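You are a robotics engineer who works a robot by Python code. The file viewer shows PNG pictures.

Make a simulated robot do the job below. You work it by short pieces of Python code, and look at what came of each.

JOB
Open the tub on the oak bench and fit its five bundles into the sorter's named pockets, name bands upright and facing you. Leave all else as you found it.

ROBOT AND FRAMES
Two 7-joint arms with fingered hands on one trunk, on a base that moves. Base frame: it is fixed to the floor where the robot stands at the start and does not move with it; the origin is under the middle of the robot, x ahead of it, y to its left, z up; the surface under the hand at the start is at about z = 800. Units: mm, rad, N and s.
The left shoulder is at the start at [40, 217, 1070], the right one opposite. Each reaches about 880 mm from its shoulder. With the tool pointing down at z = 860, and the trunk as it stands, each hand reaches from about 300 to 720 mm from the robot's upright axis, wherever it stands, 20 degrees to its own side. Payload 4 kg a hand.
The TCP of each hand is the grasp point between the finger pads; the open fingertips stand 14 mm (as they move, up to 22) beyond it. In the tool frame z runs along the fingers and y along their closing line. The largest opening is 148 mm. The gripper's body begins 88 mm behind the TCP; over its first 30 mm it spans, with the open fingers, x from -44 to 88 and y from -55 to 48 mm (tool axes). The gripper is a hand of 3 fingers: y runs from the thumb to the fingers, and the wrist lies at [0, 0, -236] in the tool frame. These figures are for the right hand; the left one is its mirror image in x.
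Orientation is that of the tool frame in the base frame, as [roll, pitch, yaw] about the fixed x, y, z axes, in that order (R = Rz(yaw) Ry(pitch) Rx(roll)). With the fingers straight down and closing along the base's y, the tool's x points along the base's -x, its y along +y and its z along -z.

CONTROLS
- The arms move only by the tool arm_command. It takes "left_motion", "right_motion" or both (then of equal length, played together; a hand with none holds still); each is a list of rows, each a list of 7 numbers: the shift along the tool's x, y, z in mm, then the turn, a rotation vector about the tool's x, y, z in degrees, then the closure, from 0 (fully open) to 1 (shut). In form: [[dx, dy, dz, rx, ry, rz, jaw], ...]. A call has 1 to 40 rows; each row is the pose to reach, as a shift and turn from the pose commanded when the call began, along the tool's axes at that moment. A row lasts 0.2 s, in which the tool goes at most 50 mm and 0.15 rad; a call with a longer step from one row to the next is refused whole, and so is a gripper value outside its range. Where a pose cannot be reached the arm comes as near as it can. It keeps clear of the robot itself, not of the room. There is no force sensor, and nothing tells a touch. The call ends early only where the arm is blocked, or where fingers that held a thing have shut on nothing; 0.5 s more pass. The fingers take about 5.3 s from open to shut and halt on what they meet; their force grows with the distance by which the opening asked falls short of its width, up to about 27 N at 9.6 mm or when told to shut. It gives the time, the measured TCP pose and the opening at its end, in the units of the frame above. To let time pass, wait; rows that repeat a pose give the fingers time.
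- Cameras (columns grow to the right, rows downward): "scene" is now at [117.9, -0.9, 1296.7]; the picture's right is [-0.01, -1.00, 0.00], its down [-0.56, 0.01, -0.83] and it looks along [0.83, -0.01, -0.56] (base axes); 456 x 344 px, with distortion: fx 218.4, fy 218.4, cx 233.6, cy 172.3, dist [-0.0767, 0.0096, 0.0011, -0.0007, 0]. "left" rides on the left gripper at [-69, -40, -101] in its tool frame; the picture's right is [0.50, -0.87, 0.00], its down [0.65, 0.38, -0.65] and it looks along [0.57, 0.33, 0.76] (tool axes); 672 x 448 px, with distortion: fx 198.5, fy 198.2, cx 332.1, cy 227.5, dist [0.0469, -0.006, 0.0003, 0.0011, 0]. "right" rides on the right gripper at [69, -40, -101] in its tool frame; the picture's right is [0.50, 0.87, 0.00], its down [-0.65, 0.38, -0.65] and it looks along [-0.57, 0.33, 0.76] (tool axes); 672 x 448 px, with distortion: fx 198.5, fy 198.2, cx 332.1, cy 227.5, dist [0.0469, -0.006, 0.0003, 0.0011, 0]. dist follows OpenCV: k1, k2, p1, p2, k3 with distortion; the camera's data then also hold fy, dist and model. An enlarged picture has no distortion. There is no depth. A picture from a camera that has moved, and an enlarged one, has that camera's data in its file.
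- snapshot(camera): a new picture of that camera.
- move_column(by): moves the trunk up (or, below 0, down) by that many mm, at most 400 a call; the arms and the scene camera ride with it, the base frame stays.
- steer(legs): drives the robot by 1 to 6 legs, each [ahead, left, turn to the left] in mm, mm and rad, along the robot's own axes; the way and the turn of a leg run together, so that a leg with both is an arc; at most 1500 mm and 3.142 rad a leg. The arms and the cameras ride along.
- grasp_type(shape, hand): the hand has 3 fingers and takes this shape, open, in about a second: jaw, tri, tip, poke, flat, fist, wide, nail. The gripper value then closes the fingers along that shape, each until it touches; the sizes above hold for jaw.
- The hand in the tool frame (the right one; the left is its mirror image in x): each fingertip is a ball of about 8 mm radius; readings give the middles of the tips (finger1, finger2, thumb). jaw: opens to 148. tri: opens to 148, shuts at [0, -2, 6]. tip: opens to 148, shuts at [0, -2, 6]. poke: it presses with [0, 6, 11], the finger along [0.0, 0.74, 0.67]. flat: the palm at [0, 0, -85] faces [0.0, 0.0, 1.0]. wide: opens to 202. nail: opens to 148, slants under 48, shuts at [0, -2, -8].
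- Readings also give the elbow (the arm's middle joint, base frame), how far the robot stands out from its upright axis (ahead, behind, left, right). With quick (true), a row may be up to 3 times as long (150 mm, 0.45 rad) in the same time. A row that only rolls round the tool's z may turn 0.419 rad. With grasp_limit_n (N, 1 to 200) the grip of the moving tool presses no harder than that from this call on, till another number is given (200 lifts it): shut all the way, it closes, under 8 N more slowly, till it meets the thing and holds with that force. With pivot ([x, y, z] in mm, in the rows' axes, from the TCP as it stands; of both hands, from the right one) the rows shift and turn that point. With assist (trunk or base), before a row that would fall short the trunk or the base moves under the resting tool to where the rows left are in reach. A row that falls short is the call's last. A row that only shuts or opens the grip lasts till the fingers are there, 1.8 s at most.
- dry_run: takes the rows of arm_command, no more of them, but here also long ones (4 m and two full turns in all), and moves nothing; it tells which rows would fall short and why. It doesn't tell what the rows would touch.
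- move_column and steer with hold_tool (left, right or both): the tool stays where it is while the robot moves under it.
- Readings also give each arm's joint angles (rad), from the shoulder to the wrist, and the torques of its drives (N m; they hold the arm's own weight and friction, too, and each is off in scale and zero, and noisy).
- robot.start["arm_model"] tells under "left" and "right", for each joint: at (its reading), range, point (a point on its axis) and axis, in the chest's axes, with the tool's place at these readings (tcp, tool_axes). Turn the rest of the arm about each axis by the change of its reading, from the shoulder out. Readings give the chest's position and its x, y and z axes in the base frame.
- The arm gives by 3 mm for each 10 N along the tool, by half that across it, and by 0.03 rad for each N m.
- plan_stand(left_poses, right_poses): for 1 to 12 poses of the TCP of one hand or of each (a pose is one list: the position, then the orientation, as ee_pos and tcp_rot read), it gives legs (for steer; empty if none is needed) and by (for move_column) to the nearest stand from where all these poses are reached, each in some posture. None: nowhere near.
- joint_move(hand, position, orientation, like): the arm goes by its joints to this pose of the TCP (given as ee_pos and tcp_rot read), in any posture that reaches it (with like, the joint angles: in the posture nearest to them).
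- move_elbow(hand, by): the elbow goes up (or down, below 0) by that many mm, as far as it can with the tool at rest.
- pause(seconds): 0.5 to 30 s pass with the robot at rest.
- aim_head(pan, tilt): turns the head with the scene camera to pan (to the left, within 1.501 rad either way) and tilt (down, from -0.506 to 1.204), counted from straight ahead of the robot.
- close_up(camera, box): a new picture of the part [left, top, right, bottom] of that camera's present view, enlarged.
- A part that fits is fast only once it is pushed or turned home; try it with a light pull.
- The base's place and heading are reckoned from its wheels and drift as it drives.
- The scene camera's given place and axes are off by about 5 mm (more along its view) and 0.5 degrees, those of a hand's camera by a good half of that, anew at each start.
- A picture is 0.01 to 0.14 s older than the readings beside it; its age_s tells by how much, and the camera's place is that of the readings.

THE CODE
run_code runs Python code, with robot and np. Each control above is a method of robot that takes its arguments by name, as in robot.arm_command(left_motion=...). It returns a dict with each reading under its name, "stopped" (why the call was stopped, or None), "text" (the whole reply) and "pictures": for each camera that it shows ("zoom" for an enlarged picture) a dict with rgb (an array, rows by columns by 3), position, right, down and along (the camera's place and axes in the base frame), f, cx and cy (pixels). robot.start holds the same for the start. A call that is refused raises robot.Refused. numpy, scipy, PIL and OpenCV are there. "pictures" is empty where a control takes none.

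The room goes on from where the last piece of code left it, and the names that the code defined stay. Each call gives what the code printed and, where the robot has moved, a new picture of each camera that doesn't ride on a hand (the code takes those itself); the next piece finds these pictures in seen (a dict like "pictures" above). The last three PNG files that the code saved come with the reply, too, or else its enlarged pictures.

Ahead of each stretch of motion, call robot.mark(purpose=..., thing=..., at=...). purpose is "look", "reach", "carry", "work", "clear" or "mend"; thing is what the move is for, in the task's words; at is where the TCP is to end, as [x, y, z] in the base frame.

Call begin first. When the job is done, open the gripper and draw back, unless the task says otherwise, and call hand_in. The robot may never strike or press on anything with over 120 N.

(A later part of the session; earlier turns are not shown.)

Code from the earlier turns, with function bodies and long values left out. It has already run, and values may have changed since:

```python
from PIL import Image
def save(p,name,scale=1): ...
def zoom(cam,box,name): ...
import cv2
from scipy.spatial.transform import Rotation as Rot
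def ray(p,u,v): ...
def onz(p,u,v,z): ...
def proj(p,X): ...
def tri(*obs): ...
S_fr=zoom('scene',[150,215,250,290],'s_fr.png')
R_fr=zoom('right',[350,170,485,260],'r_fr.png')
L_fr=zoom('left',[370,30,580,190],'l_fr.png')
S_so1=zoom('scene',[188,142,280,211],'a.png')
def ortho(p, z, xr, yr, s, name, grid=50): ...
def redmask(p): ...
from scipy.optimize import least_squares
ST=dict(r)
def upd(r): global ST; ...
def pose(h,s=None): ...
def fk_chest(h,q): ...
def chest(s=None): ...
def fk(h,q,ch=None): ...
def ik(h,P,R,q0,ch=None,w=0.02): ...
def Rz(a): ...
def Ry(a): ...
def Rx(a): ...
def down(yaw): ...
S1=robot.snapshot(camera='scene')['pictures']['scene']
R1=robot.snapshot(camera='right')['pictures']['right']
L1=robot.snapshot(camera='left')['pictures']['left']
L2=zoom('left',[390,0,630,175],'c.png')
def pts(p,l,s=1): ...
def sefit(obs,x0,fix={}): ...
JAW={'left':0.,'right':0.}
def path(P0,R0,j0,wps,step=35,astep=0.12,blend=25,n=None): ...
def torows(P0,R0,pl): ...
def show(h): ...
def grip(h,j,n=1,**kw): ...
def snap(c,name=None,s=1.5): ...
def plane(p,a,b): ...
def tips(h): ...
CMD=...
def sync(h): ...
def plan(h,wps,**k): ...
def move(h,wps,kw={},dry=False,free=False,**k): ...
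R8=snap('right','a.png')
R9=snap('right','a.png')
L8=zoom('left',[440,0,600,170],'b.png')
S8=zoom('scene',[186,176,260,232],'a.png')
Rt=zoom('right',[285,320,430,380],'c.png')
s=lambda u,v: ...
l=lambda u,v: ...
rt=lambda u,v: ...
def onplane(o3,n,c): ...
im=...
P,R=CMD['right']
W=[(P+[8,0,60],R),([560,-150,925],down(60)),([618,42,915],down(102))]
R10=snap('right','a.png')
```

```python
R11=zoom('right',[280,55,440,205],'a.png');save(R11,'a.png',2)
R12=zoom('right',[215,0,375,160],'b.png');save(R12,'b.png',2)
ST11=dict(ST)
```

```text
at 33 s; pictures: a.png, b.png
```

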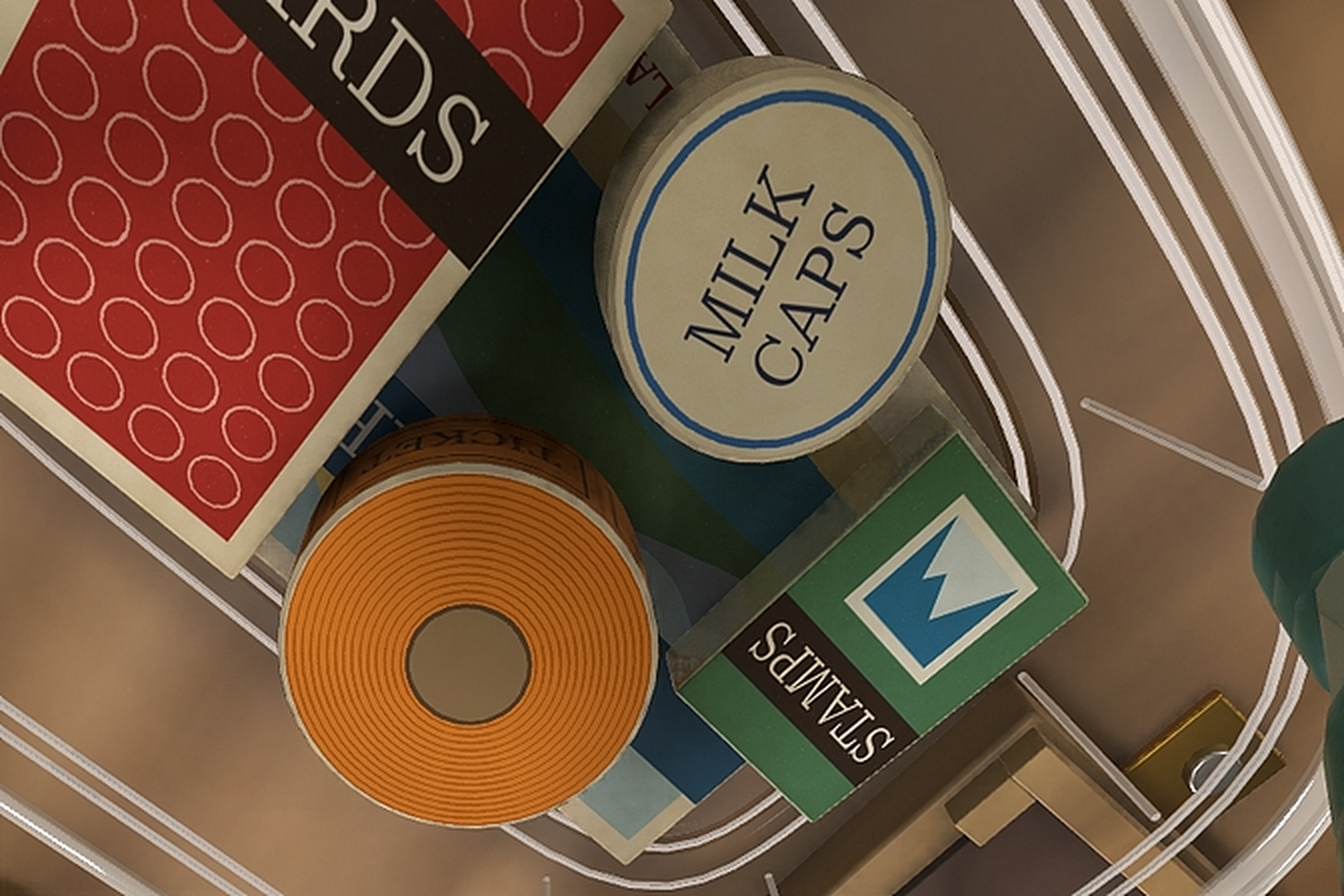

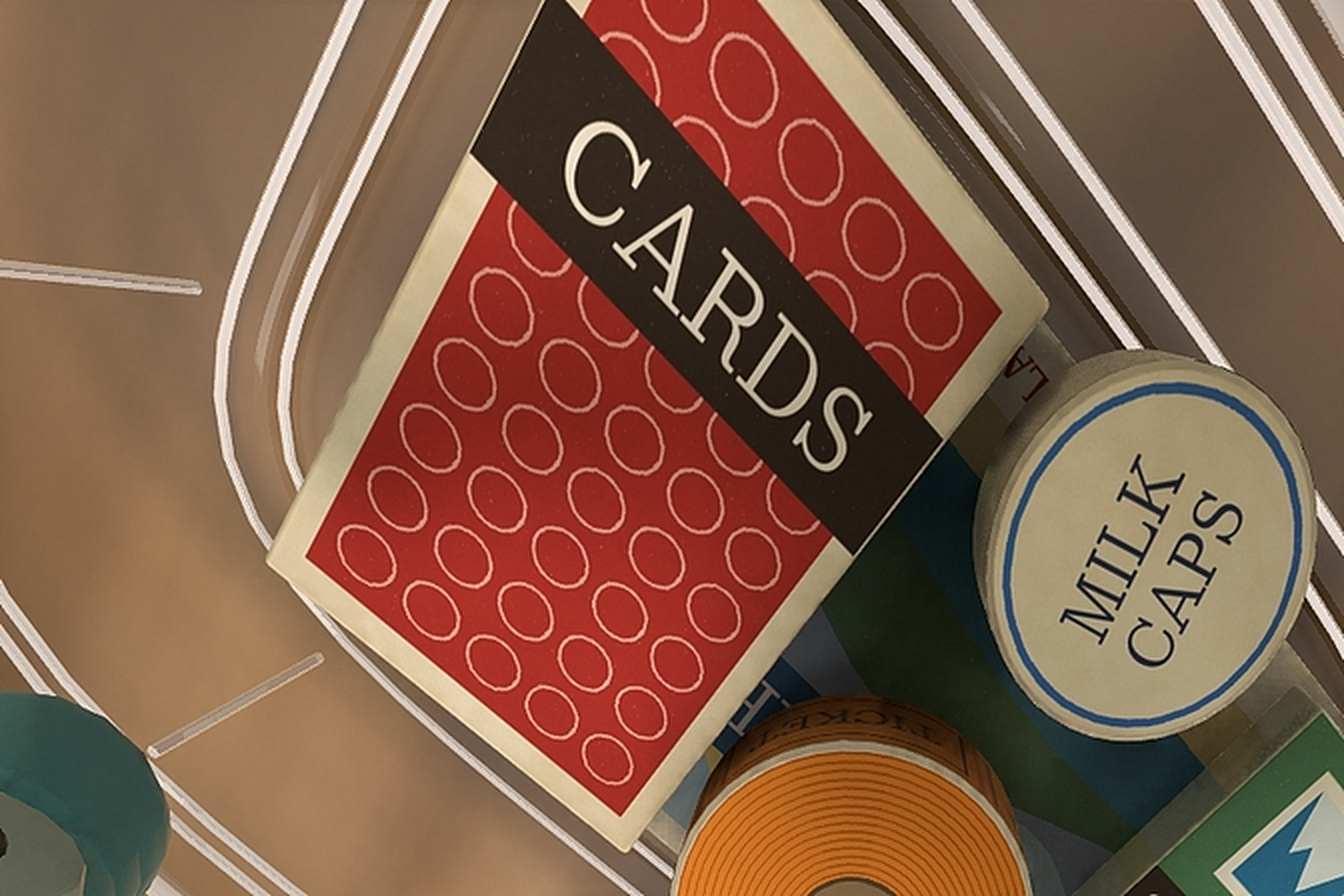

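```python
a=lambda u,v:(R11,u/2-.25,v/2-.25); b=lambda u,v:(R12,u/2-.25,v/2-.25)
OBS=dict(cardFL=[s(371,67),l(317,232),b(266,561)],cardFR=[s(838,94),l(682,50)],cardNL=[l(324,431),a(232,579),b(625,853)],cardNR=[l(639,292),b(1051,303)],
 redFL=[s(391,82),l(336,238),b(306,557)],redNL=[s(346,283),l(339,414),a(229,541)],redNR=[s(797,312),l(627,286),b(1003,312)],
 bandNL=[s(621,316),l(510,349),a(469,270)],bandNR=[s(719,318),l(573,322),a(566,150)],bandFL=[s(654,84),l(530,128),b(470,153)],
 milk=[s(754,406),l(621,402),a(779,279)],tick=[s(382,411),l(401,505),a(468,665)],
 stFR=[s(770,632),l(589,495),rt(419,239),a(954,432)],stNR=[s(753,822),l(575,588),rt(242,260),a(1088,601)],stNL=[s(416,796),rt(187,188),a(812,823)],stFL=[s(449,607),a(677,691)],
 ribRfar=[s(941,33),l(852,12)],ribRn1=[l(706,555),a(1262,486),rt(321,186)],ribRn0=[a(1084,403),rt(362,402)],postNL=[s(223,781),a(626,865)],ribLf0=[s(291,170),b(322,657)],
 screwR=[(S1,465/2,521/2),(R1,704/1.5,164/1.5),a(1217,774),(R8,186/1.5,27/1.5),(R9,139/1.5,12/1.5)][:3])
def camof(p):
    if p['rgb'].shape[1]==456: return 0
    return p.get('cam',2)
for p in (L8,L1,L2,L_fr): p['cam']=1
CAL=np.zeros((3,6))
def cal(p,C=None):
    C=CAL if C is None else C
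    if p.get('done'): return p
    c=C[camof(p)];M=np.array([p['right'],p['down'],p['along']]).T
    M=Rot.from_matrix(M).as_matrix()
    M2=M@cv2.Rodrigues(np.radians(c[3:]))[0]
    q=dict(p);q.update(position=p['position']+M@c[:3],right=M2[:,0],down=M2[:,1],along=M2[:,2],done=True);return q
print({k:R11[k] for k in R11 if k!='rgb'},{k:R10[k] for k in R10 if k!='rgb'})
OBS.update(scrR0=[(S_fr,400,140),(R_fr,113,162),(L_fr,514,121)],scrL0=[(S_fr,63.5,164),(L_fr,116,355)],pegR0=[(S_fr,314,73),(R_fr,218,337),(L_fr,439,151)],pegL0=[(S_fr,146,84),(R_fr,447,425),(L_fr,208,288)])
def ba(OBS):
    sig=np.array([[4,4,6,.4,.4,.4],[2,2,3,.25,.25,.25],[2,2,3,.25,.25,.25]])
    def f(x):
        C=x.reshape(3,6);out=list((C/sig).ravel())
        for k,o in OBS.items():
            oo=[(cal(p,C),u,v) for p,u,v in o];X,_=tri(*oo)
            for p,u,v in oo:
                o_,d=ray(p,u,v);e=(X-o_)-d*((X-o_)@d);out+=list(e/0.6)
        return out
    r_=least_squares(f,CAL.ravel()+1e-3);return r_.x.reshape(3,6)
CAL=ba(OBS);print(CAL)
for k,o in OBS.items(): print(k,*tri(*[(cal(p),u,v) for p,u,v in o]),' raw',tri(*o)[0])
```

```text
{'position': array([ 672.6,  -14.5, 1015.7]), 'right': array([-0.74, -0.67,  0.  ]), 'down': array([-0.5 ,  0.57,  0.65]), 'along': array([-0.44,  0.48, -0.76]), 'f': 611.7, 'cx': 252.1, 'cy': 516.4, 'age_s': 0.048} {'position': array([ 672.6,  -14.5, 1015.7]), 'right': array([-0.74, -0.67,  0.  ]), 'down': array([-0.5 ,  0.57,  0.65]), 'along': array([-0.44,  0.48, -0.76]), 'f': 198.5, 'cx': 332.1, 'cy': 227.5, 'fy': 198.2, 'dist': array([ 0.05, -0.01,  0.  ,  0.  ,  0.  ]), 'model': 'radial', 'age_s': 0.048}
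[[ 2.43 -2.71  2.74 -0.09 -0.02  0.13]
 [ 0.22  0.02 -1.21  0.19 -0.12 -0.01]
 [ 1.58  0.9   2.54  0.05 -0.06 -0.08]]
cardFL [712.55  63.19 831.22] [0.1, 0.2, 0.2]  raw [712.62  64.15 830.22]
cardFR [711.19 -25.15 831.58] [0.2, 0.2]  raw [709.52 -23.83 831.18]
cardNL [655.    63.77 831.38] [0.0, 0.0, 0.0]  raw [656.27  63.88 831.94]
cardNR [653.59 -25.25 830.04] [0.1, 0.1]  raw [654.19 -25.19 830.41]
redFL [708.62  58.72 831.78] [0.1, 0.1, 0.1]  raw [708.69  59.67 830.74]
redNL [658.48  59.31 831.82] [0.1, 0.0, 0.1]  raw [658.25  60.34 830.29]
redNR [657.52 -20.73 831.56] [0.1, 0.2, 0.1]  raw [657.39 -20.36 830.08]
bandNL [654.52  10.04 831.64] [0.0, 0.0, 0.0]  raw [654.32  10.66 830.04]
bandNR [654.26  -7.09 832.24] [0.4, 0.5, 0.4]  raw [654.08  -6.62 830.68]
bandFL [711.43   9.44 831.71] [0.1, 0.3, 0.3]  raw [711.53  10.12 830.82]
milk [627.36 -15.61 842.74] [0.4, 0.5, 0.4]  raw [626.9  -15.26 841.  ]
tick [623.07  46.47 841.75] [0.6, 0.9, 0.4]  raw [622.48  47.44 840.  ]
stFR [591.34 -20.07 830.32] [0.3, 0.6, 0.7, 0.2]  raw [591.24 -19.6  830.  ]
stNR [555.7  -19.71 830.68] [0.2, 0.4, 0.8, 0.5]  raw [555.3  -19.25 830.38]
stNL [556.61  32.62 831.12] [0.3, 0.5, 0.5]  raw [556.48  33.72 830.28]
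stFL [592.01  31.94 830.53] [0.2, 0.2]  raw [591.86  33.54 825.98]
ribRfar [706.75 -43.91 853.71] [0.1, 0.1]  raw [705.2  -42.57 853.27]
ribRn1 [565.2  -43.69 848.96] [1.6, 1.6, 2.2]  raw [565.93 -43.64 849.74]
ribRn0 [570.47 -36.63 808.71] [0.3, 0.3]  raw [571.87 -37.3  809.42]
postNL [566.72  66.31 815.25] [0.0, 0.0]  raw [566.05  68.47 810.84]
ribLf0 [706.06  79.5  808.37] [0.1, 0.1]  raw [710.14  83.12 800.39]
screwR [491.45 -18.97 804.27] [0.4, 0.1, 0.3]  raw [489.7  -18.51 801.39]
scrR0 [492.21 -18.85 805.21] [0.1, 0.2, 0.3]  raw [491.09 -18.41 803.93]
scrL0 [477.92 180.53 805.79] [0.0, 0.0]  raw [475.35 181.68 804.62]
pegR0 [512.8   32.73 842.33] [0.2, 0.1, 0.2]  raw [511.82  33.52 841.31]
pegL0 [505.62 132.29 842.42] [0.3, 0.4, 0.2]  raw [504.35 133.39 841.72]
at 33 s; pictures: none, as the robot has not moved
```

```python
_zoom=zoom;_snap=snap
def zoom(c,box,name=None,sc=None):
    p=robot.close_up(camera=c,box=[float(x) for x in box])['pictures']['zoom'];p['cam']={'scene':0,'left':1,'right':2}[c]
    if name: save(p,name,sc or (2 if c=='scene' else 1.5))
    q=cal(p);q['raw']=p;return q
def snap(c,name=None,sc=None):
    p=robot.snapshot(camera=c)['pictures'][c];p['cam']={'scene':0,'left':1,'right':2}[c]
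    if name: save(p,name,sc or (2 if c=='scene' else 1.5))
    q=cal(p);q['raw']=p;return q
def zat(c,X,half,name=None,sc=None):
    p=snap(c);u,v=proj(p,X)[0];H,W=p['rgb'].shape[:2];hv=half*H/W
    return zoom(c,[max(0,u-half),max(0,v-hv),min(W,u+half),min(H,v+hv)],name,sc)
def J(gap): return float(np.clip(1-gap/148,0,1))
move('right',[([623,46.5,892],down(142),J(59))],free=True,n=16)
R13=snap('right','a.png')
S13=zat('scene',[623,35,890],60,'b.png',2.5)
L13=zat('left',[623,46,880],110,'c.png')
```

```text
right t 36.9 stop None [623.1, 46.7, 892.1] [179.91  -0.34 -37.93] gap 59.1 [[32.7, 17.6, 5.0], [-31.8, 18.7, 5.7], [-0.1, -37.2, 6.3]] 
  q [1.859, 0.066, -1.77, 1.55, -1.798, 1.688, 0.08] tau [20.29, 0.69, 6.64, -1.94, 0.03, -0.1, 0.0] chest [166.2, -42.8, 1069.4]
at 37 s; pictures: scene, a.png, b.png, c.png
```

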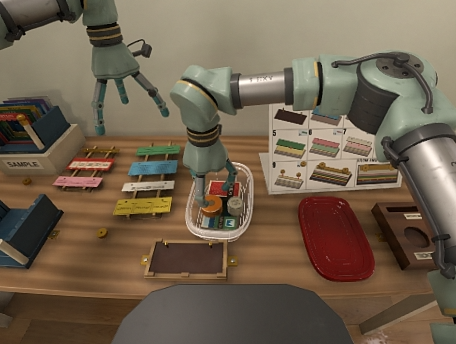

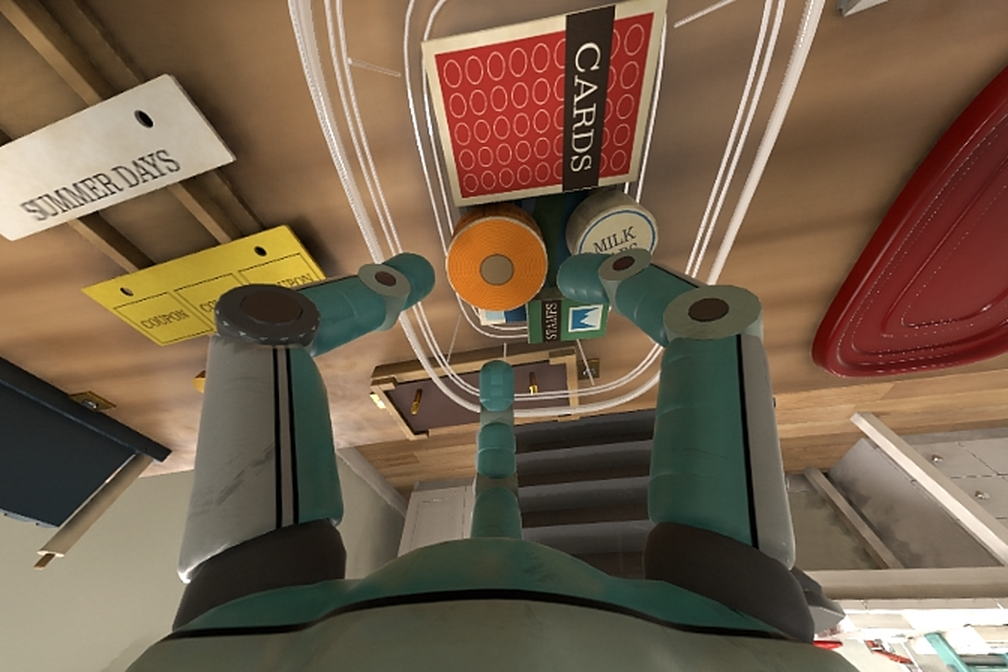

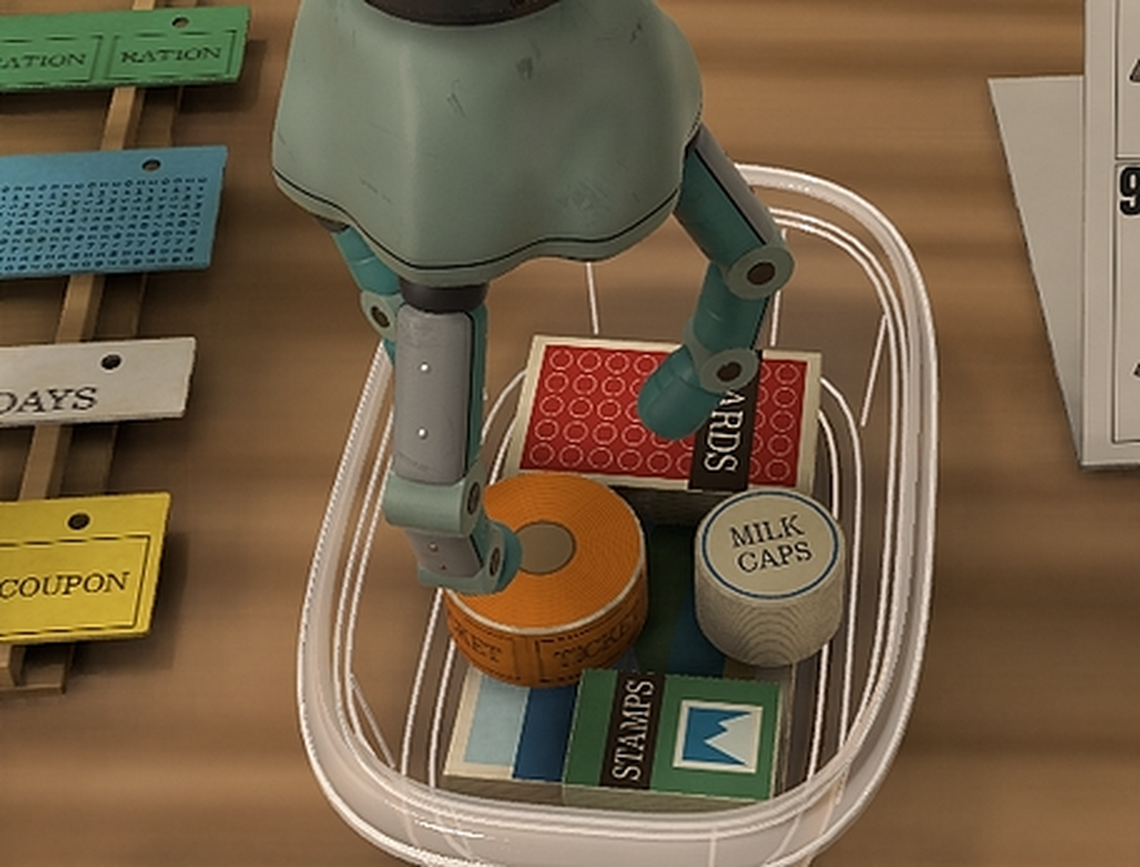

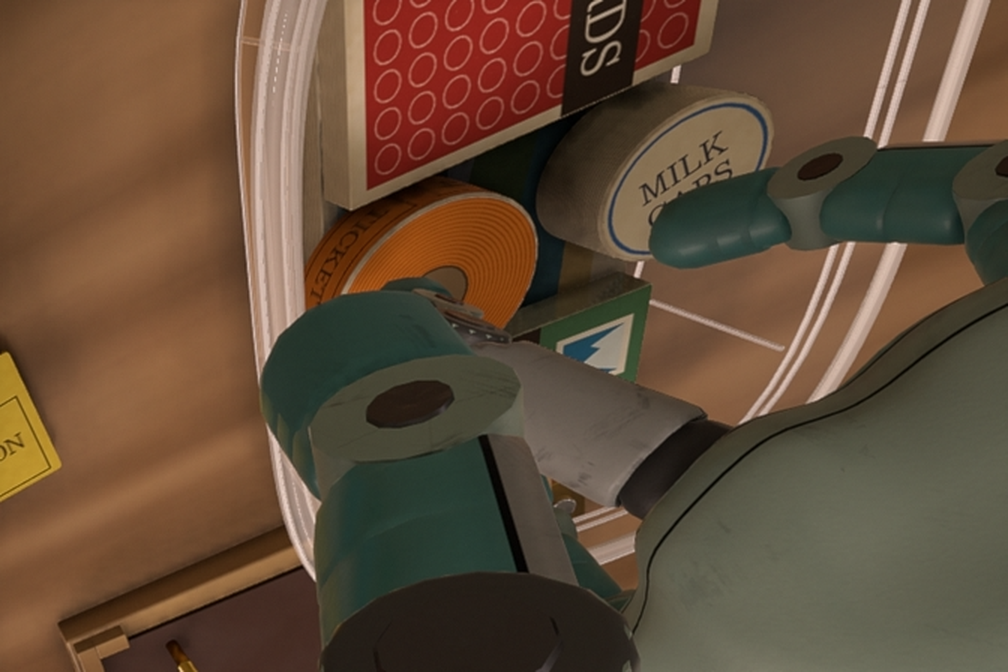

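```python
def fj(p,st,u,v,off):
    P,R=pose('right',st);o,d=ray(cal(p),u,v);o=R.T@(o-P);d=R.T@d
    n=np.array([0.5,-0.866,0]);X=o+d*(off-n@o)/(n@d);return np.array([X@[0.866,0.5,0],X[2]])
for off in (9,11):
    print(fj(R13,ST,710/1.5,309/1.5,off),fj(R13,ST,624/1.5,264/1.5,off),fj(R10,ST11,770/1.5,304/1.5,off),fj(R10,ST11,738/1.5,220/1.5,off))
P,R=pose('right')
for o in [((R13,710/1.5,309/1.5),(S13,761/2.5,273/2.5)),((R13,624/1.5,264/1.5),(S13,729/2.5,372/2.5),(L13,822/1.5,167/1.5))]:
    X,e=tri(*o);X=R.T@(X-P);print(X@[0.866,0.5,0],X@[0.5,-0.866,0],X[2],e)
Ra=zoom('right',[340,140,560,400],'a.png')
im=[np.array(ortho(p,z,(500,770),(-80,120),2.4,None,20)) for p,z in ((R13,871),(cal(R10),871),(S13,871))]
Image.fromarray(np.concatenate(im,1)).save('b.png')
```

```text
[ 60.24 -44.2 ] [ 51.5  -13.46] [ 68.13 -48.45] [ 78.99 -16.89]
[ 59.49 -46.17] [ 51.06 -16.52] [ 67.09 -50.25] [ 77.58 -19.81]
63.2666239928293 -0.4749247729744386 -34.721527919518216 [0.6, 0.6]
54.53583280439363 0.6019956082904618 -0.9194317585465196 [1.2, 0.8, 1.8]
at 37 s; pictures: a.png, b.png
```

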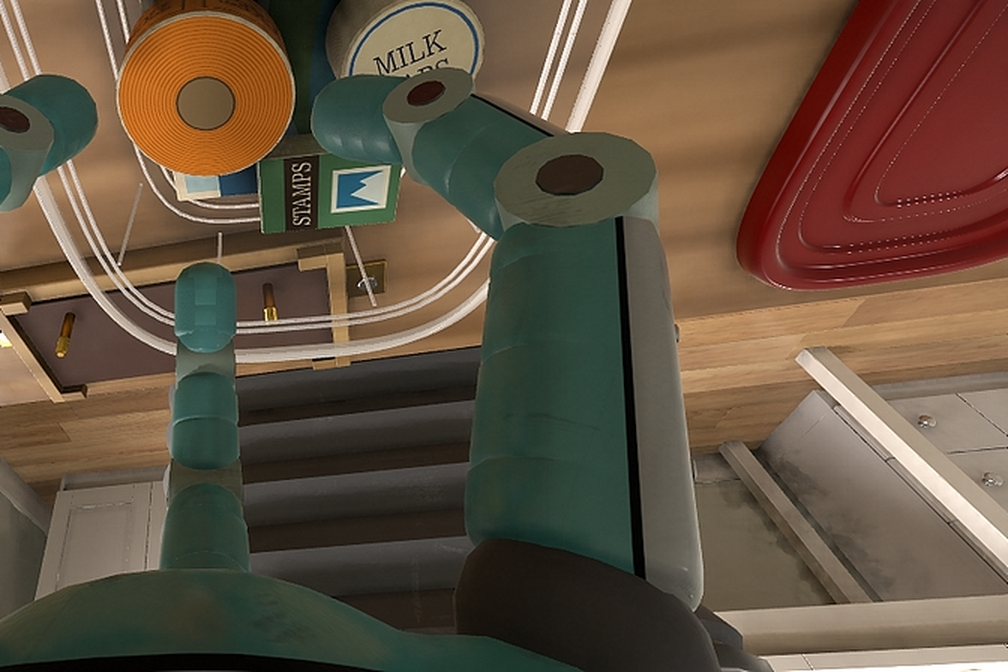

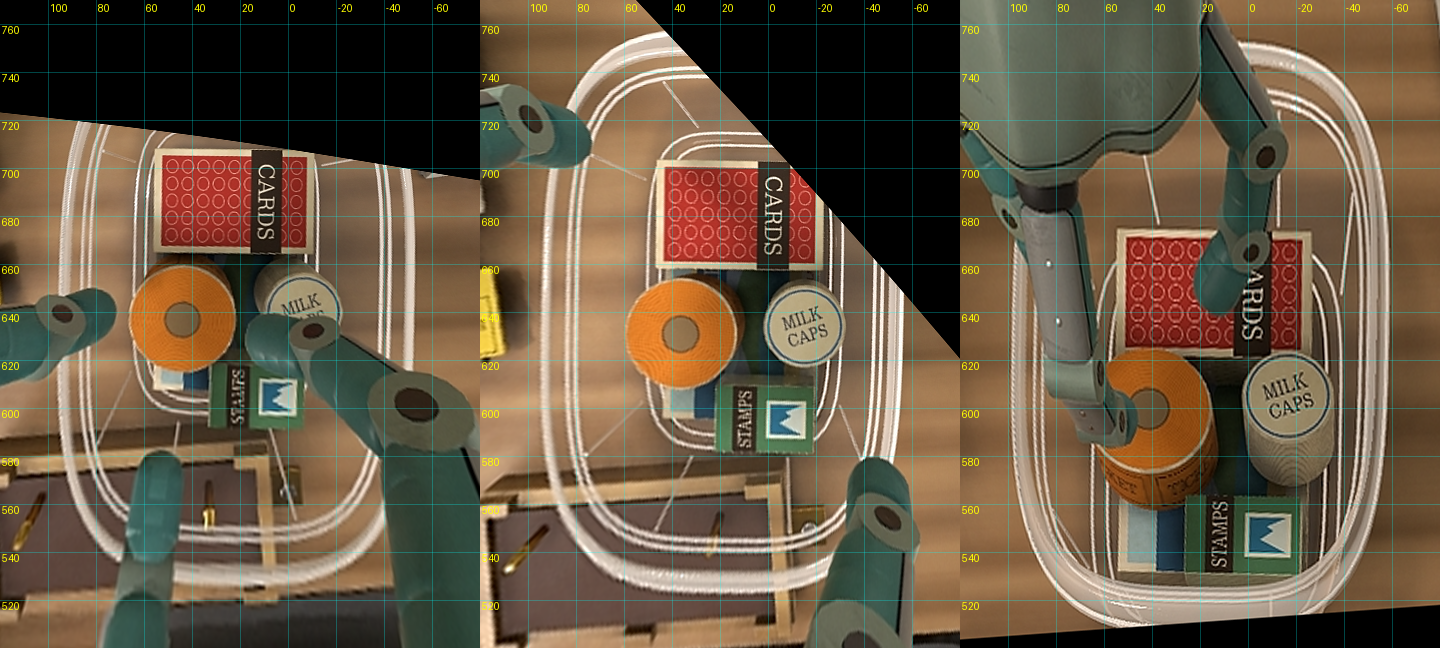

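```python
R10c=cal(R10)
Sfull=zoom('scene',[160,155,280,246])
ring=pts(R10c,[(254,10),(243,60),(252,125),(280,178),(330,232),(420,298),(500,345),(550,354),(610,331),(670,283),(690,250),(690,190),(672,130),(640,65),(610,15)],1.5)\
 +pts(R13,[(336,10),(352,100),(378,190),(425,330),(460,385),(520,393),(600,388),(645,355),(690,260),(730,140),(765,10)],1.5)\
 +pts(S13,[(868,260),(893,330),(895,450),(885,600),(860,740),(790,800),(640,808),(470,795),(380,750),(350,660),(365,520),(820,228)],2.5)
print(sefit(ring,[638,20,0,105,68,4,855]))
foot=pts(R10c,[(352,10),(326,70),(324,110),(340,150),(570,25),(600,95),(638,185),(640,215),(520,303),(555,300)],1.5)+pts(R13,[(411,10),(406,60),(420,150),(440,230),(668,50),(645,165),(470,320),(500,333)],1.5)\
 +pts(cal(S8),[(320,160),(270,290),(205,540),(160,740),(870,160),(900,260),(893,450),(875,720)],2.5)+pts(cal(R12),[(352,5),(230,310),(232,470),(965,5),(1150,260)],2)
print(sefit(foot,[638,20,0,90,60,4,803]))
rim=pts(R10c,[(186,10),(192,80),(225,150),(330,258),(420,330),(500,370),(570,365),(640,330),(700,270),(715,180),(680,90),(635,10)],1.5)+pts(R13,[(303,10),(325,130),(365,240),(440,385),(520,412),(620,402),(670,355),(720,260),(770,130),(812,10)],1.5)\
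 +pts(S13,[(790,180),(880,222),(925,320),(928,480),(910,660),(860,790),(740,828),(560,825),(400,795),(322,700),(330,540),(380,370)],2.5)
print(sefit(rim,[638,20,0,115,75,4,868]))
```

```text
(array([637.68,  21.22,  -1.24, 106.33,  70.31,   3.41, 856.79]), np.float64(1.533306057682102))
(array([639.72,  19.73,  -1.17,  95.68,  60.93,   4.05, 805.48]), np.float64(2.036129405079063))
(array([639.29,  22.51,  -2.32, 115.02,  77.68,   3.13, 866.37]), np.float64(2.2444275814034915))
at 37 s; pictures: 108_zoom.png
```

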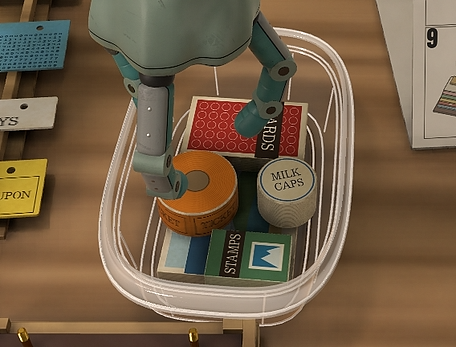

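```python
from scipy.optimize import fsolve,minimize
def fshape_a(a,b):
    B=np.array([35.,-88]);K1=B+50.3*np.array([np.sin(a),np.cos(a)]);K2=K1+33.5*np.array([np.sin(a-b),np.cos(a-b)]);T=K2+23.5*np.array([np.sin(a-1.52*b),np.cos(a-1.52*b)]);return np.array([B,K1,K2,T])
_rs=np.arange(6,112,2.);_fs=[]
for r_ in _rs:
    zt=6 if r_<=82 else 6-(r_-82)*18/27
    x=least_squares(lambda x:fshape_a(*x)[3]-[r_,zt],[0.5,0.6]).x;_fs.append(fshape_a(*x))
_fs=np.array(_fs)
def fshape(r): 
    i=np.clip((r-6)/2,0,len(_rs)-1.001);k=int(i);return _fs[k]*(1-(i-k))+_fs[k+1]*(i-k)
print(fshape(37),fshape(82),fshape(8))
FD=np.array([[0.866,0.5],[-0.866,0.5],[0,-1]])
def hand_spheres(rs,h='right'):
    out=[]
    for d,r_ in zip(FD,rs):
        F=fshape(r_)
        for k,(n,ra,rb) in enumerate([(5,11,10.5),(5,10.5,9),(5,9,8)]):
            for t in np.arange(1,n+1)/n:
                q=F[k]*(1-t)+F[k+1]*t;out.append([d[0]*q[0],d[1]*q[0],q[1],rb if t==1 else rb-(0 if k==2 else 0.5)])
    out=np.array(out)
    if h=='left': out[:,0]*=-1
    return out
def d_box(X,c,hs,R=np.eye(3)):
    q=abs((X-c)@R)-hs;return np.linalg.norm(np.maximum(q,0),axis=1)+np.minimum(q.max(1),0)
def d_cyl(X,c,r,z0,z1):
    q=np.stack([np.hypot(X[:,0]-c[0],X[:,1]-c[1])-r,abs(X[:,2]-(z0+z1)/2)-(z1-z0)/2],1);return np.linalg.norm(np.maximum(q,0),axis=1)+np.minimum(q.max(1),0)
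TUB=[638,20.5,-0.7]
def d_tub(X):
    q=(X-[TUB[0],TUB[1],0])@Rz(TUB[2]);z=np.clip(q[:,2],802,868);A=np.interp(z,[802,857,868],[94.5,107,112]);B=np.interp(z,[802,857,868],[58.5,69,73]);n=3.8
    u=abs(q[:,0])/A+1e-6;v=abs(q[:,1])/B+1e-6;rr=(u**n+v**n)**(1/n);g=np.hypot(u**(n-1)/A,v**(n-1)/B)/rr**(n-1)
    d=(1-rr)/g;w=np.where(q[:,2]>856,9,1.5)
    dd=np.where(d>-w/2,d,-d-w)
    return np.minimum(np.where(q[:,2]>870,np.hypot(np.maximum(dd,0),q[:,2]-870),dd*0.98),q[:,2]-802)
OBJ=dict(tub=d_tub,cards=lambda X:d_box(X,[683,19.2,823.5],[28.7,44.4,8.2],Rz(-0.7)),stamps=lambda X:d_box(X,[574,6.2,823],[18,26.2,7.7],Rz(-0.7)),
  post=lambda X:d_box(X,[636,21,808.8],[70,44.5,6.5],Rz(-0.7)),tick=lambda X:d_cyl(X,[623,46.5],27.5,815.3,841.7),milk=lambda X:d_cyl(X,[627.4,-15.6],20,815.3,842.7))
def clear(P,R,rs,skip=(),h='right'):
    S=hand_spheres(rs,h);X=P+S[:,:3]@R.T
    return {k:round(float((f(X)-S[:,3]).min()),1) for k,f in OBJ.items() if k not in skip}
def search_cyl(name,c,r,top,dz,skip=()):
    res=[]
    S=hand_spheres([r+9.5]*3)
    for yaw in range(90,210,4):
      best=None
      for tx in range(-12,13,3):
        for ty in range(-12,13,3):
            R=Rx(tx)@Ry(ty)@down(yaw);t=S[[14,29,44],:3]@R.T
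            P=np.r_[np.array(c)-t.mean(0)[:2],top-dz-t[:,2].max()];X=P+S[:,:3]@R.T
            cl={k:round(float((f(X)-S[:,3]).min()),1) for k,f in OBJ.items() if k!=name and k not in skip}
            sc=min(cl.values())-0.05*np.hypot(tx,ty)
            if best is None or sc>best[0]: best=(round(sc,1),yaw,tx,ty,P,cl)
      res.append(best)
    res.sort(key=lambda x:-x[0])
    for x in res[:3]:print(name,dz,x)
for dz in (1,4):
    search_cyl('tick',[623,46.5],27.5,841.7,dz);search_cyl('milk',[627.4,-15.6],20,842.7,dz);search_cyl('milk',[627.4,-15.6],20,842.7,dz,('tick',))
```

```text
[[ 35.   -88.  ]
 [ 60.49 -44.64]
 [ 51.74 -12.3 ]
 [ 37.     6.  ]] [[ 35.   -88.  ]
 [ 66.24 -48.58]
 [ 77.72 -17.11]
 [ 82.     6.  ]] [[ 35.   -88.  ]
 [ 42.56 -38.27]
 [ 25.93  -9.19]
 [  8.     6.  ]]
tick 1 (np.float64(-1.9), 106, 0, 0, array([623. ,  46.5, 846.7]), {'tub': -1.9, 'cards': 1.0, 'stamps': 16.2, 'post': 17.4, 'milk': -0.6})
tick 1 (np.float64(-2.2), 110, -3, -3, array([622.69,  46.81, 845.11]), {'tub': -1.8, 'cards': 0.6, 'stamps': 18.5, 'post': 13.5, 'milk': -2.0})
tick 1 (np.float64(-2.3), 98, 12, -3, array([622.69,  45.25, 841.67]), {'tub': -1.5, 'cards': -0.9, 'stamps': 6.7, 'post': 4.7, 'milk': -1.7})
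milk 1 (np.float64(-3.4), 174, 0, 0, array([627.4, -15.6, 847.7]), {'tub': -2.1, 'cards': 5.1, 'stamps': 7.9, 'post': 18.4, 'tick': -3.4})
milk 1 (np.float64(-3.5), 178, 6, -3, array([627.09, -16.23, 844.52]), {'tub': -2.4, 'cards': 1.3, 'stamps': 6.2, 'post': 13.4, 'tick': -3.2})
milk 1 (np.float64(-3.8), 182, 3, 0, array([627.4 , -15.91, 846.15]), {'tub': -2.9, 'cards': 1.0, 'stamps': 9.6, 'post': 16.8, 'tick': -3.7})
milk 1 (np.float64(3.4), 178, -9, 0, array([627.4 , -14.66, 845.18]), {'tub': 3.8, 'cards': 3.8, 'stamps': 9.0, 'post': 11.3})
milk 1 (np.float64(3.0), 174, -12, -6, array([626.77, -14.36, 841.49]), {'tub': 3.7, 'cards': 4.6, 'stamps': 4.7, 'post': 6.6})
milk 1 (np.float64(2.0), 182, -12, 0, array([627.4 , -14.35, 844.32]), {'tub': 3.5, 'cards': 2.6, 'stamps': 10.7, 'post': 9.0})
tick 4 (np.float64(-2.9), 106, 0, 0, array([623. ,  46.5, 843.7]), {'tub': -2.9, 'cards': -2.0, 'stamps': 15.1, 'post': 14.4, 'milk': -2.3})
tick 4 (np.float64(-3.7), 102, 6, -3, array([622.69,  45.87, 840.97]), {'tub': -3.4, 'cards': -2.0, 'stamps': 10.6, 'post': 7.4, 'milk': -3.0})
tick 4 (np.float64(-3.7), 110, -3, -3, array([622.69,  46.81, 842.11]), {'tub': -2.4, 'cards': -2.4, 'stamps': 17.5, 'post': 10.6, 'milk': -3.5})
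milk 4 (np.float64(-4.8), 174, 3, 3, array([627.71, -15.91, 843.31]), {'tub': -4.6, 'cards': 1.1, 'stamps': 5.7, 'post': 13.9, 'tick': -4.6})
milk 4 (np.float64(-5.2), 178, 6, 3, array([627.71, -16.23, 841.63]), {'tub': -3.8, 'cards': -1.6, 'stamps': 6.3, 'post': 10.9, 'tick': -4.9})
milk 4 (np.float64(-5.5), 170, 0, 0, array([627.4, -15.6, 844.7]), {'tub': -5.5, 'cards': 4.6, 'stamps': 4.6, 'post': 15.4, 'tick': -3.9})
milk 4 (np.float64(1.7), 174, -12, -6, array([626.77, -14.36, 838.49]), {'tub': 2.7, 'cards': 2.4, 'stamps': 3.2, 'post': 3.6})
milk 4 (np.float64(1.2), 178, -6, 0, array([627.4 , -14.97, 843.03]), {'tub': 1.6, 'cards': 1.5, 'stamps': 7.4, 'post': 10.7})
milk 4 (np.float64(-0.3), 182, -6, 0, array([627.4 , -14.97, 843.03]), {'tub': -0.0, 'cards': 0.2, 'stamps': 9.3, 'post': 10.7})
at 37 s; pictures: none, as the robot has not moved
```

```python
print(onz(R13,497/1.5,268/1.5,841.7),onz(Ra,205/1.5,103/1.5,841.7))
R=Rx(3)@Ry(-2)@down(103);t=hand_spheres([37]*3)[[14,29,44],:3]@R.T
P=np.r_[np.array([623,46.3])-t.mean(0)[:2],840.2-t[:,2].max()]
print(P,P+t,clear(P,R,[37.2]*3))
move('right',[(P+[0,0,32],R),(P,R)],free=True,step=12,blend=8)
print(tips('right'))
R14=zoom('right',[200,110,470,300],'a.png')
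S14=zat('scene',[623,30,850],50,'b.png',2.5)
```

```text
[623.1   45.74 841.7 ] [622.31  46.11 841.7 ]
[622.79  45.99 844.5 ] [[612.19  10.99 836.28]
 [597.78  73.37 839.04]
 [659.03  54.55 840.2 ]] {'tub': -3.2, 'cards': 0.5, 'stamps': 12.8, 'post': 13.0, 'tick': 1.5, 'milk': -1.4}
right t 39.6 stop None [620.7, 45.8, 843.9] [-177.56    2.75  -77.12] gap 59.5 [[32.3, 19.1, 4.7], [-31.8, 18.7, 5.7], [-0.1, -37.2, 6.3]] 
  q [1.73, 0.113, -1.744, 1.634, -1.939, 1.614, 0.869] tau [18.37, 0.42, 5.78, -1.38, -0.06, -0.25, 0.11] chest [165.8, -43.2, 1069.4]
[[609.43  10.4  836.85]
 [595.57  72.96 838.94]
 [657.12  54.46 839.2 ]]
at 40 s; pictures: scene, a.png, b.png
```

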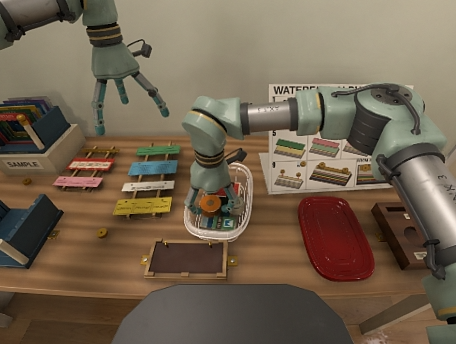

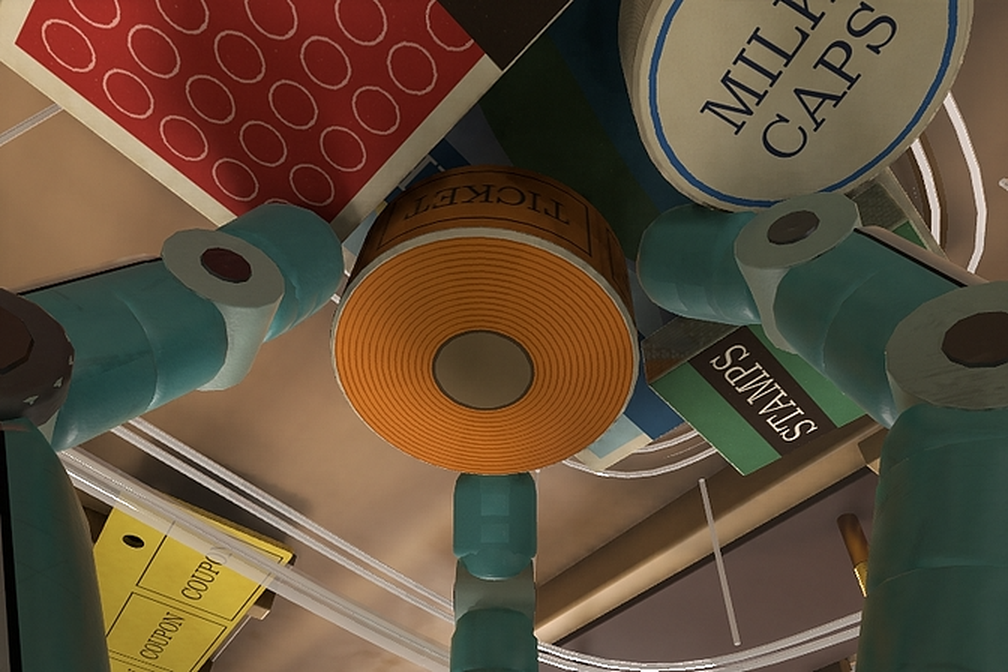

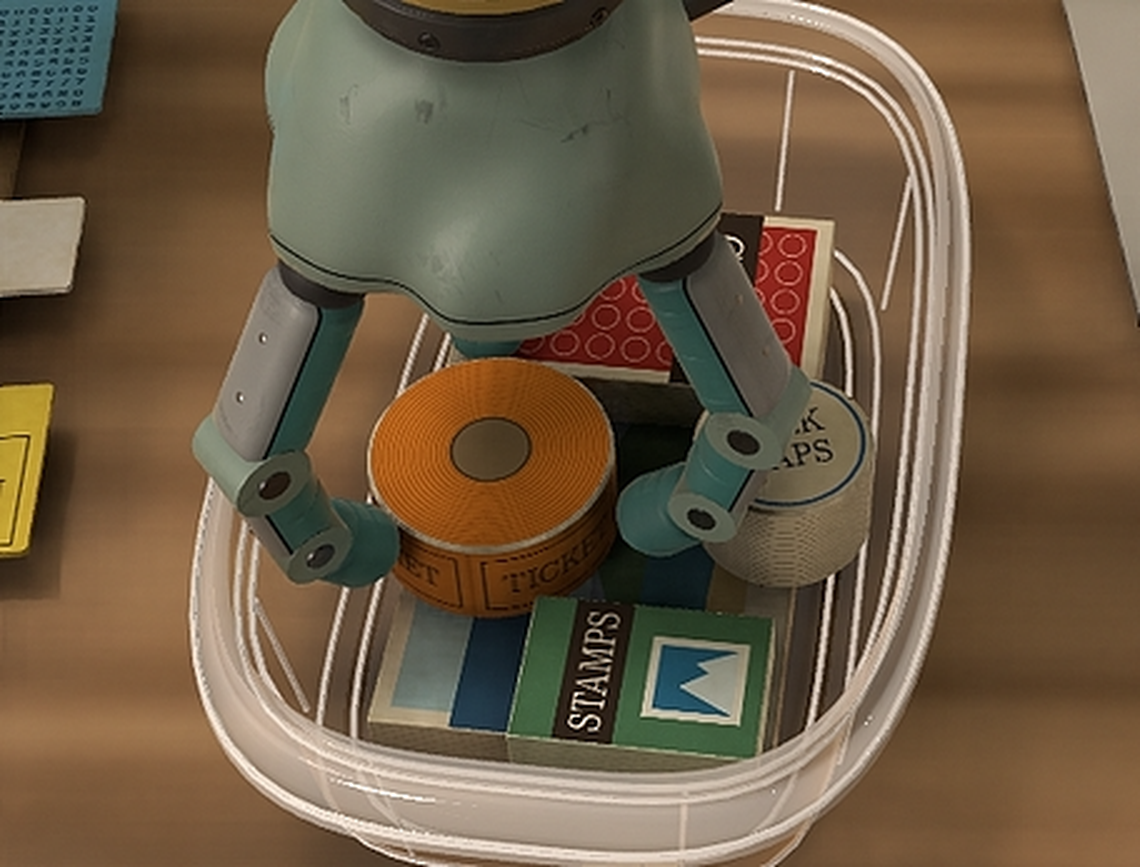

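```python
grip('right',1.0,grasp_limit_n=9)
R15=zoom('right',[200,110,470,300],'a.png')
robot.mark(purpose='carry',thing="the tickets bundle",at=[559,-452,850])
P,R=CMD['right']
move('right',[(P+[0,0,15],R),(P+[0,-4,85],R)],step=14,blend=5)
R16=zoom('right',[200,110,470,300],'b.png');ST16=dict(ST)
S16=zat('scene',[623,40,915],30,'c.png',2.5)
L16=zat('left',[623,40,915],70)
```

```text
right t 40.9 stop None [622.7, 46.6, 844.3] [-177.22    2.69  -77.18] gap 52.4 [[28.3, 16.2, 5.2], [-27.7, 17.1, 6.0], [0.6, -34.0, 6.8]] 
  q [1.731, 0.113, -1.744, 1.637, -1.944, 1.613, 0.874] tau [17.62, -0.03, 5.87, -1.23, 0.41, 0.14, -0.07] chest [166.1, -42.9, 1069.4]
right t 43.2 stop None [622.1, 42.5, 928.6] [-177.5     2.69  -77.23] gap 52.5 [[28.3, 16.2, 5.2], [-28.9, 16.5, 5.8], [0.6, -34.0, 6.8]] 
  q [1.881, 0.127, -1.679, 1.602, -1.829, 1.73, 0.771] tau [20.22, 0.76, 7.21, -2.72, 0.15, 0.06, -0.05] chest [166.3, -42.9, 1069.4]
at 43 s; pictures: scene, a.png, b.png, c.png
```

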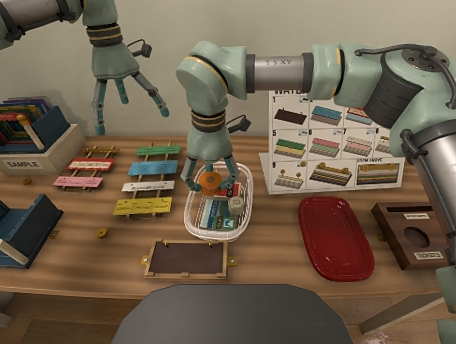

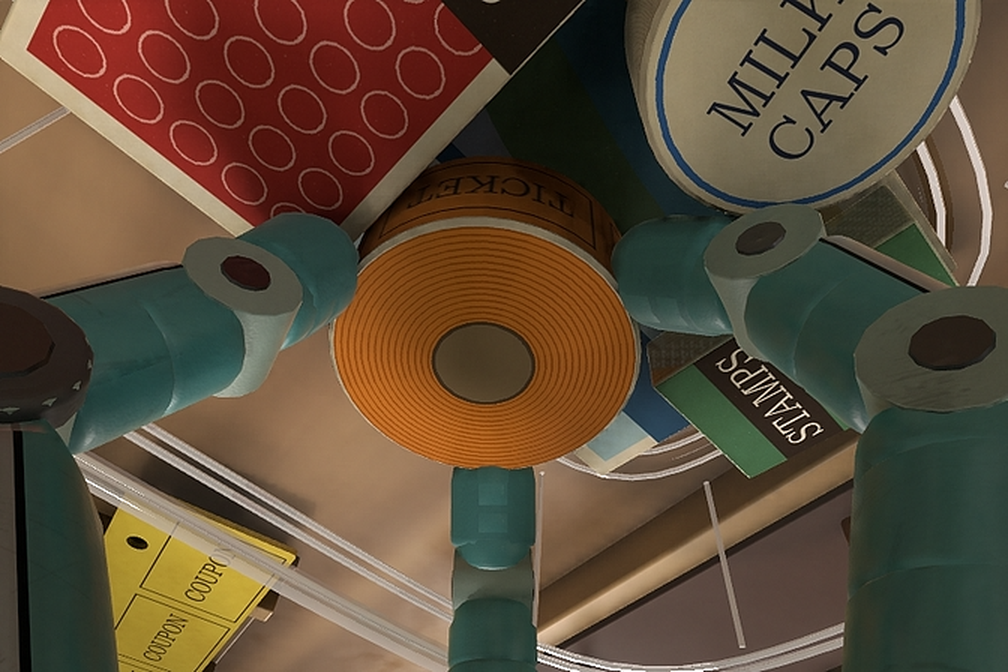

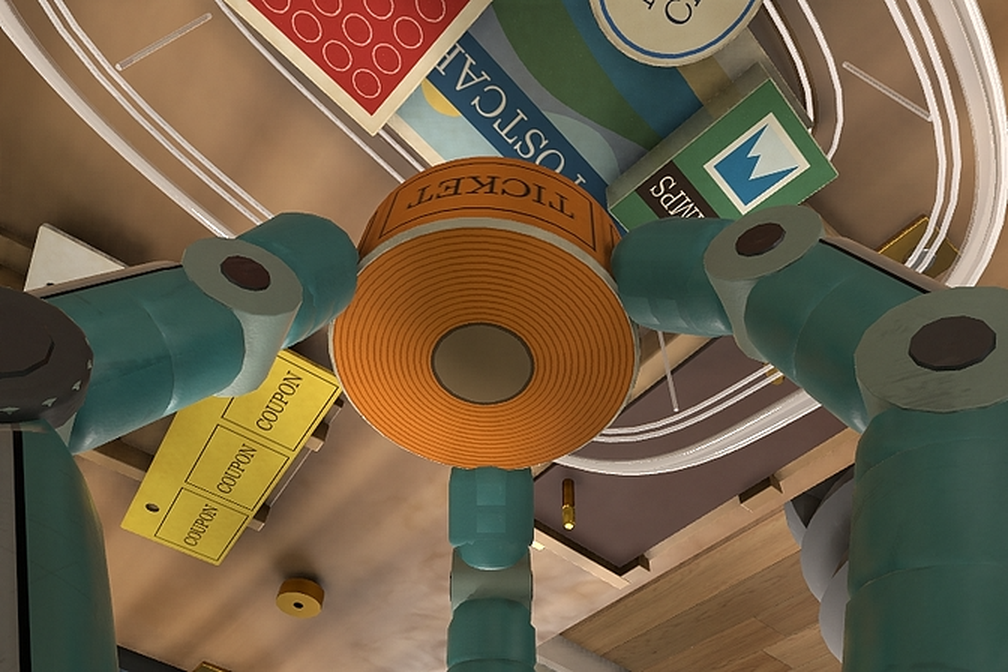

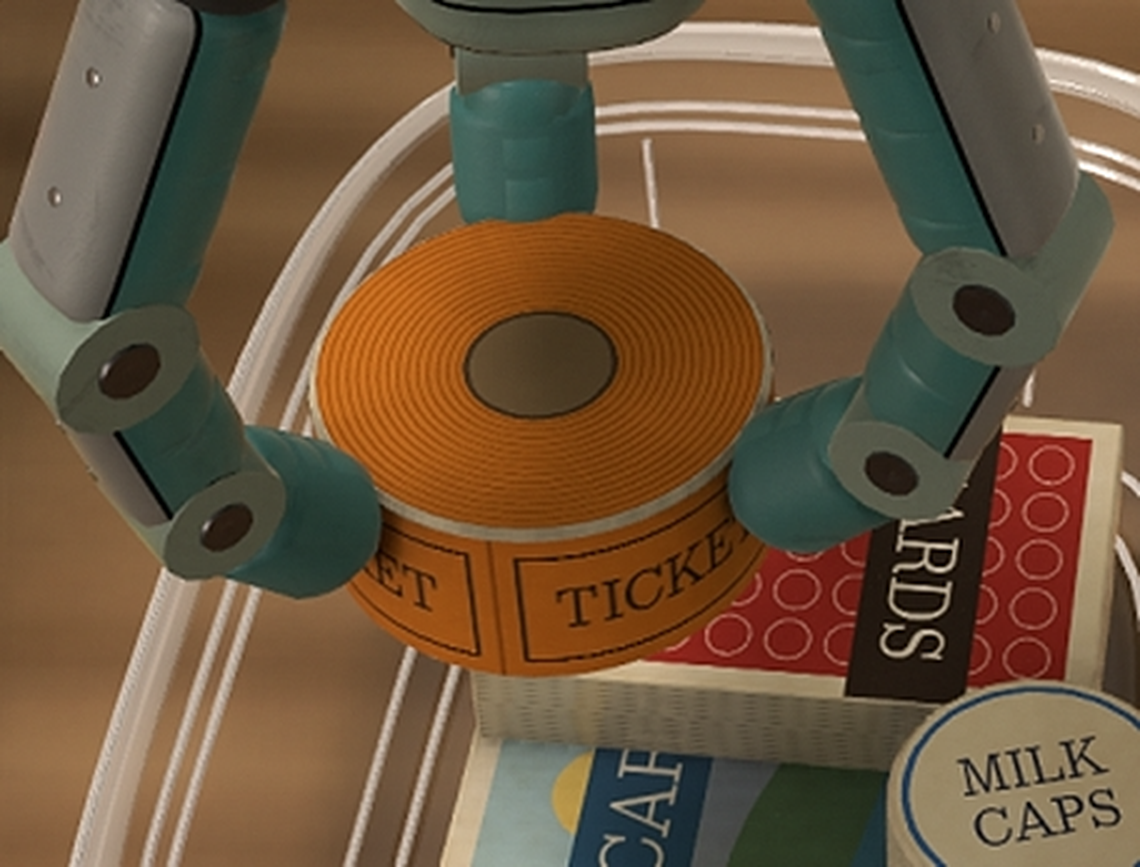

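```python
P15=np.array([622.7,46.6,844.3]);R15r=Rot.from_euler('xyz',[-177.22,2.69,-77.18],degrees=True).as_matrix()
c=onz(R15,483/1.5,362/1.5,841.7);ct=R15r.T@(c-P15);print(c,ct)
So=cal(S_so1)
print([onz(So,u/2,v/2,836) for u,v in [(357,404),(538,288)]],onz(So,382/2,642/2,800),onz(So,381/2,562/2,835))
Rg=Rz(-41)@R15r
Pg=np.array([560,-453,835+26.4+22])-Rg@ct
W=[([580,-150,928],Rz(-15)@R15r),([560,-400,915],Rg),(Pg,Rg)]
move('right',W,dry=True)
move('right',W,free=True)
R17=snap('right','a.png')
R18=zoom('right',[200,110,470,300],'b.png')
```

```text
[624.69  48.46 841.7 ] [-1.25 -2.22  2.77]
[array([ 557.21, -454.32,  836.  ]), array([ 565.15, -552.16,  836.  ])] [ 490.12 -405.82  800.  ] [ 489.95 -406.04  835.  ]
17 every row is in reach
right fingertips at the last pose, as now bent (base frame): [[528.0, -469.0, 877.0], [555.0, -419.0, 879.0], [586.0, -468.0, 880.0]]
right t 47.8 stop None [557.1, -453.1, 887.1] [-177.27    2.58 -117.86] gap 52.5 [[28.3, 16.2, 5.2], [-28.9, 16.5, 5.8], [0.6, -34.0, 6.8]] 
  q [2.018, 1.459, -1.868, 2.087, -2.135, 1.969, 0.539] tau [8.39, -7.27, 7.3, -1.14, 0.13, -0.08, 0.03] chest [165.8, -44.3, 1070.1]
at 48 s; pictures: scene, a.png, b.png
```

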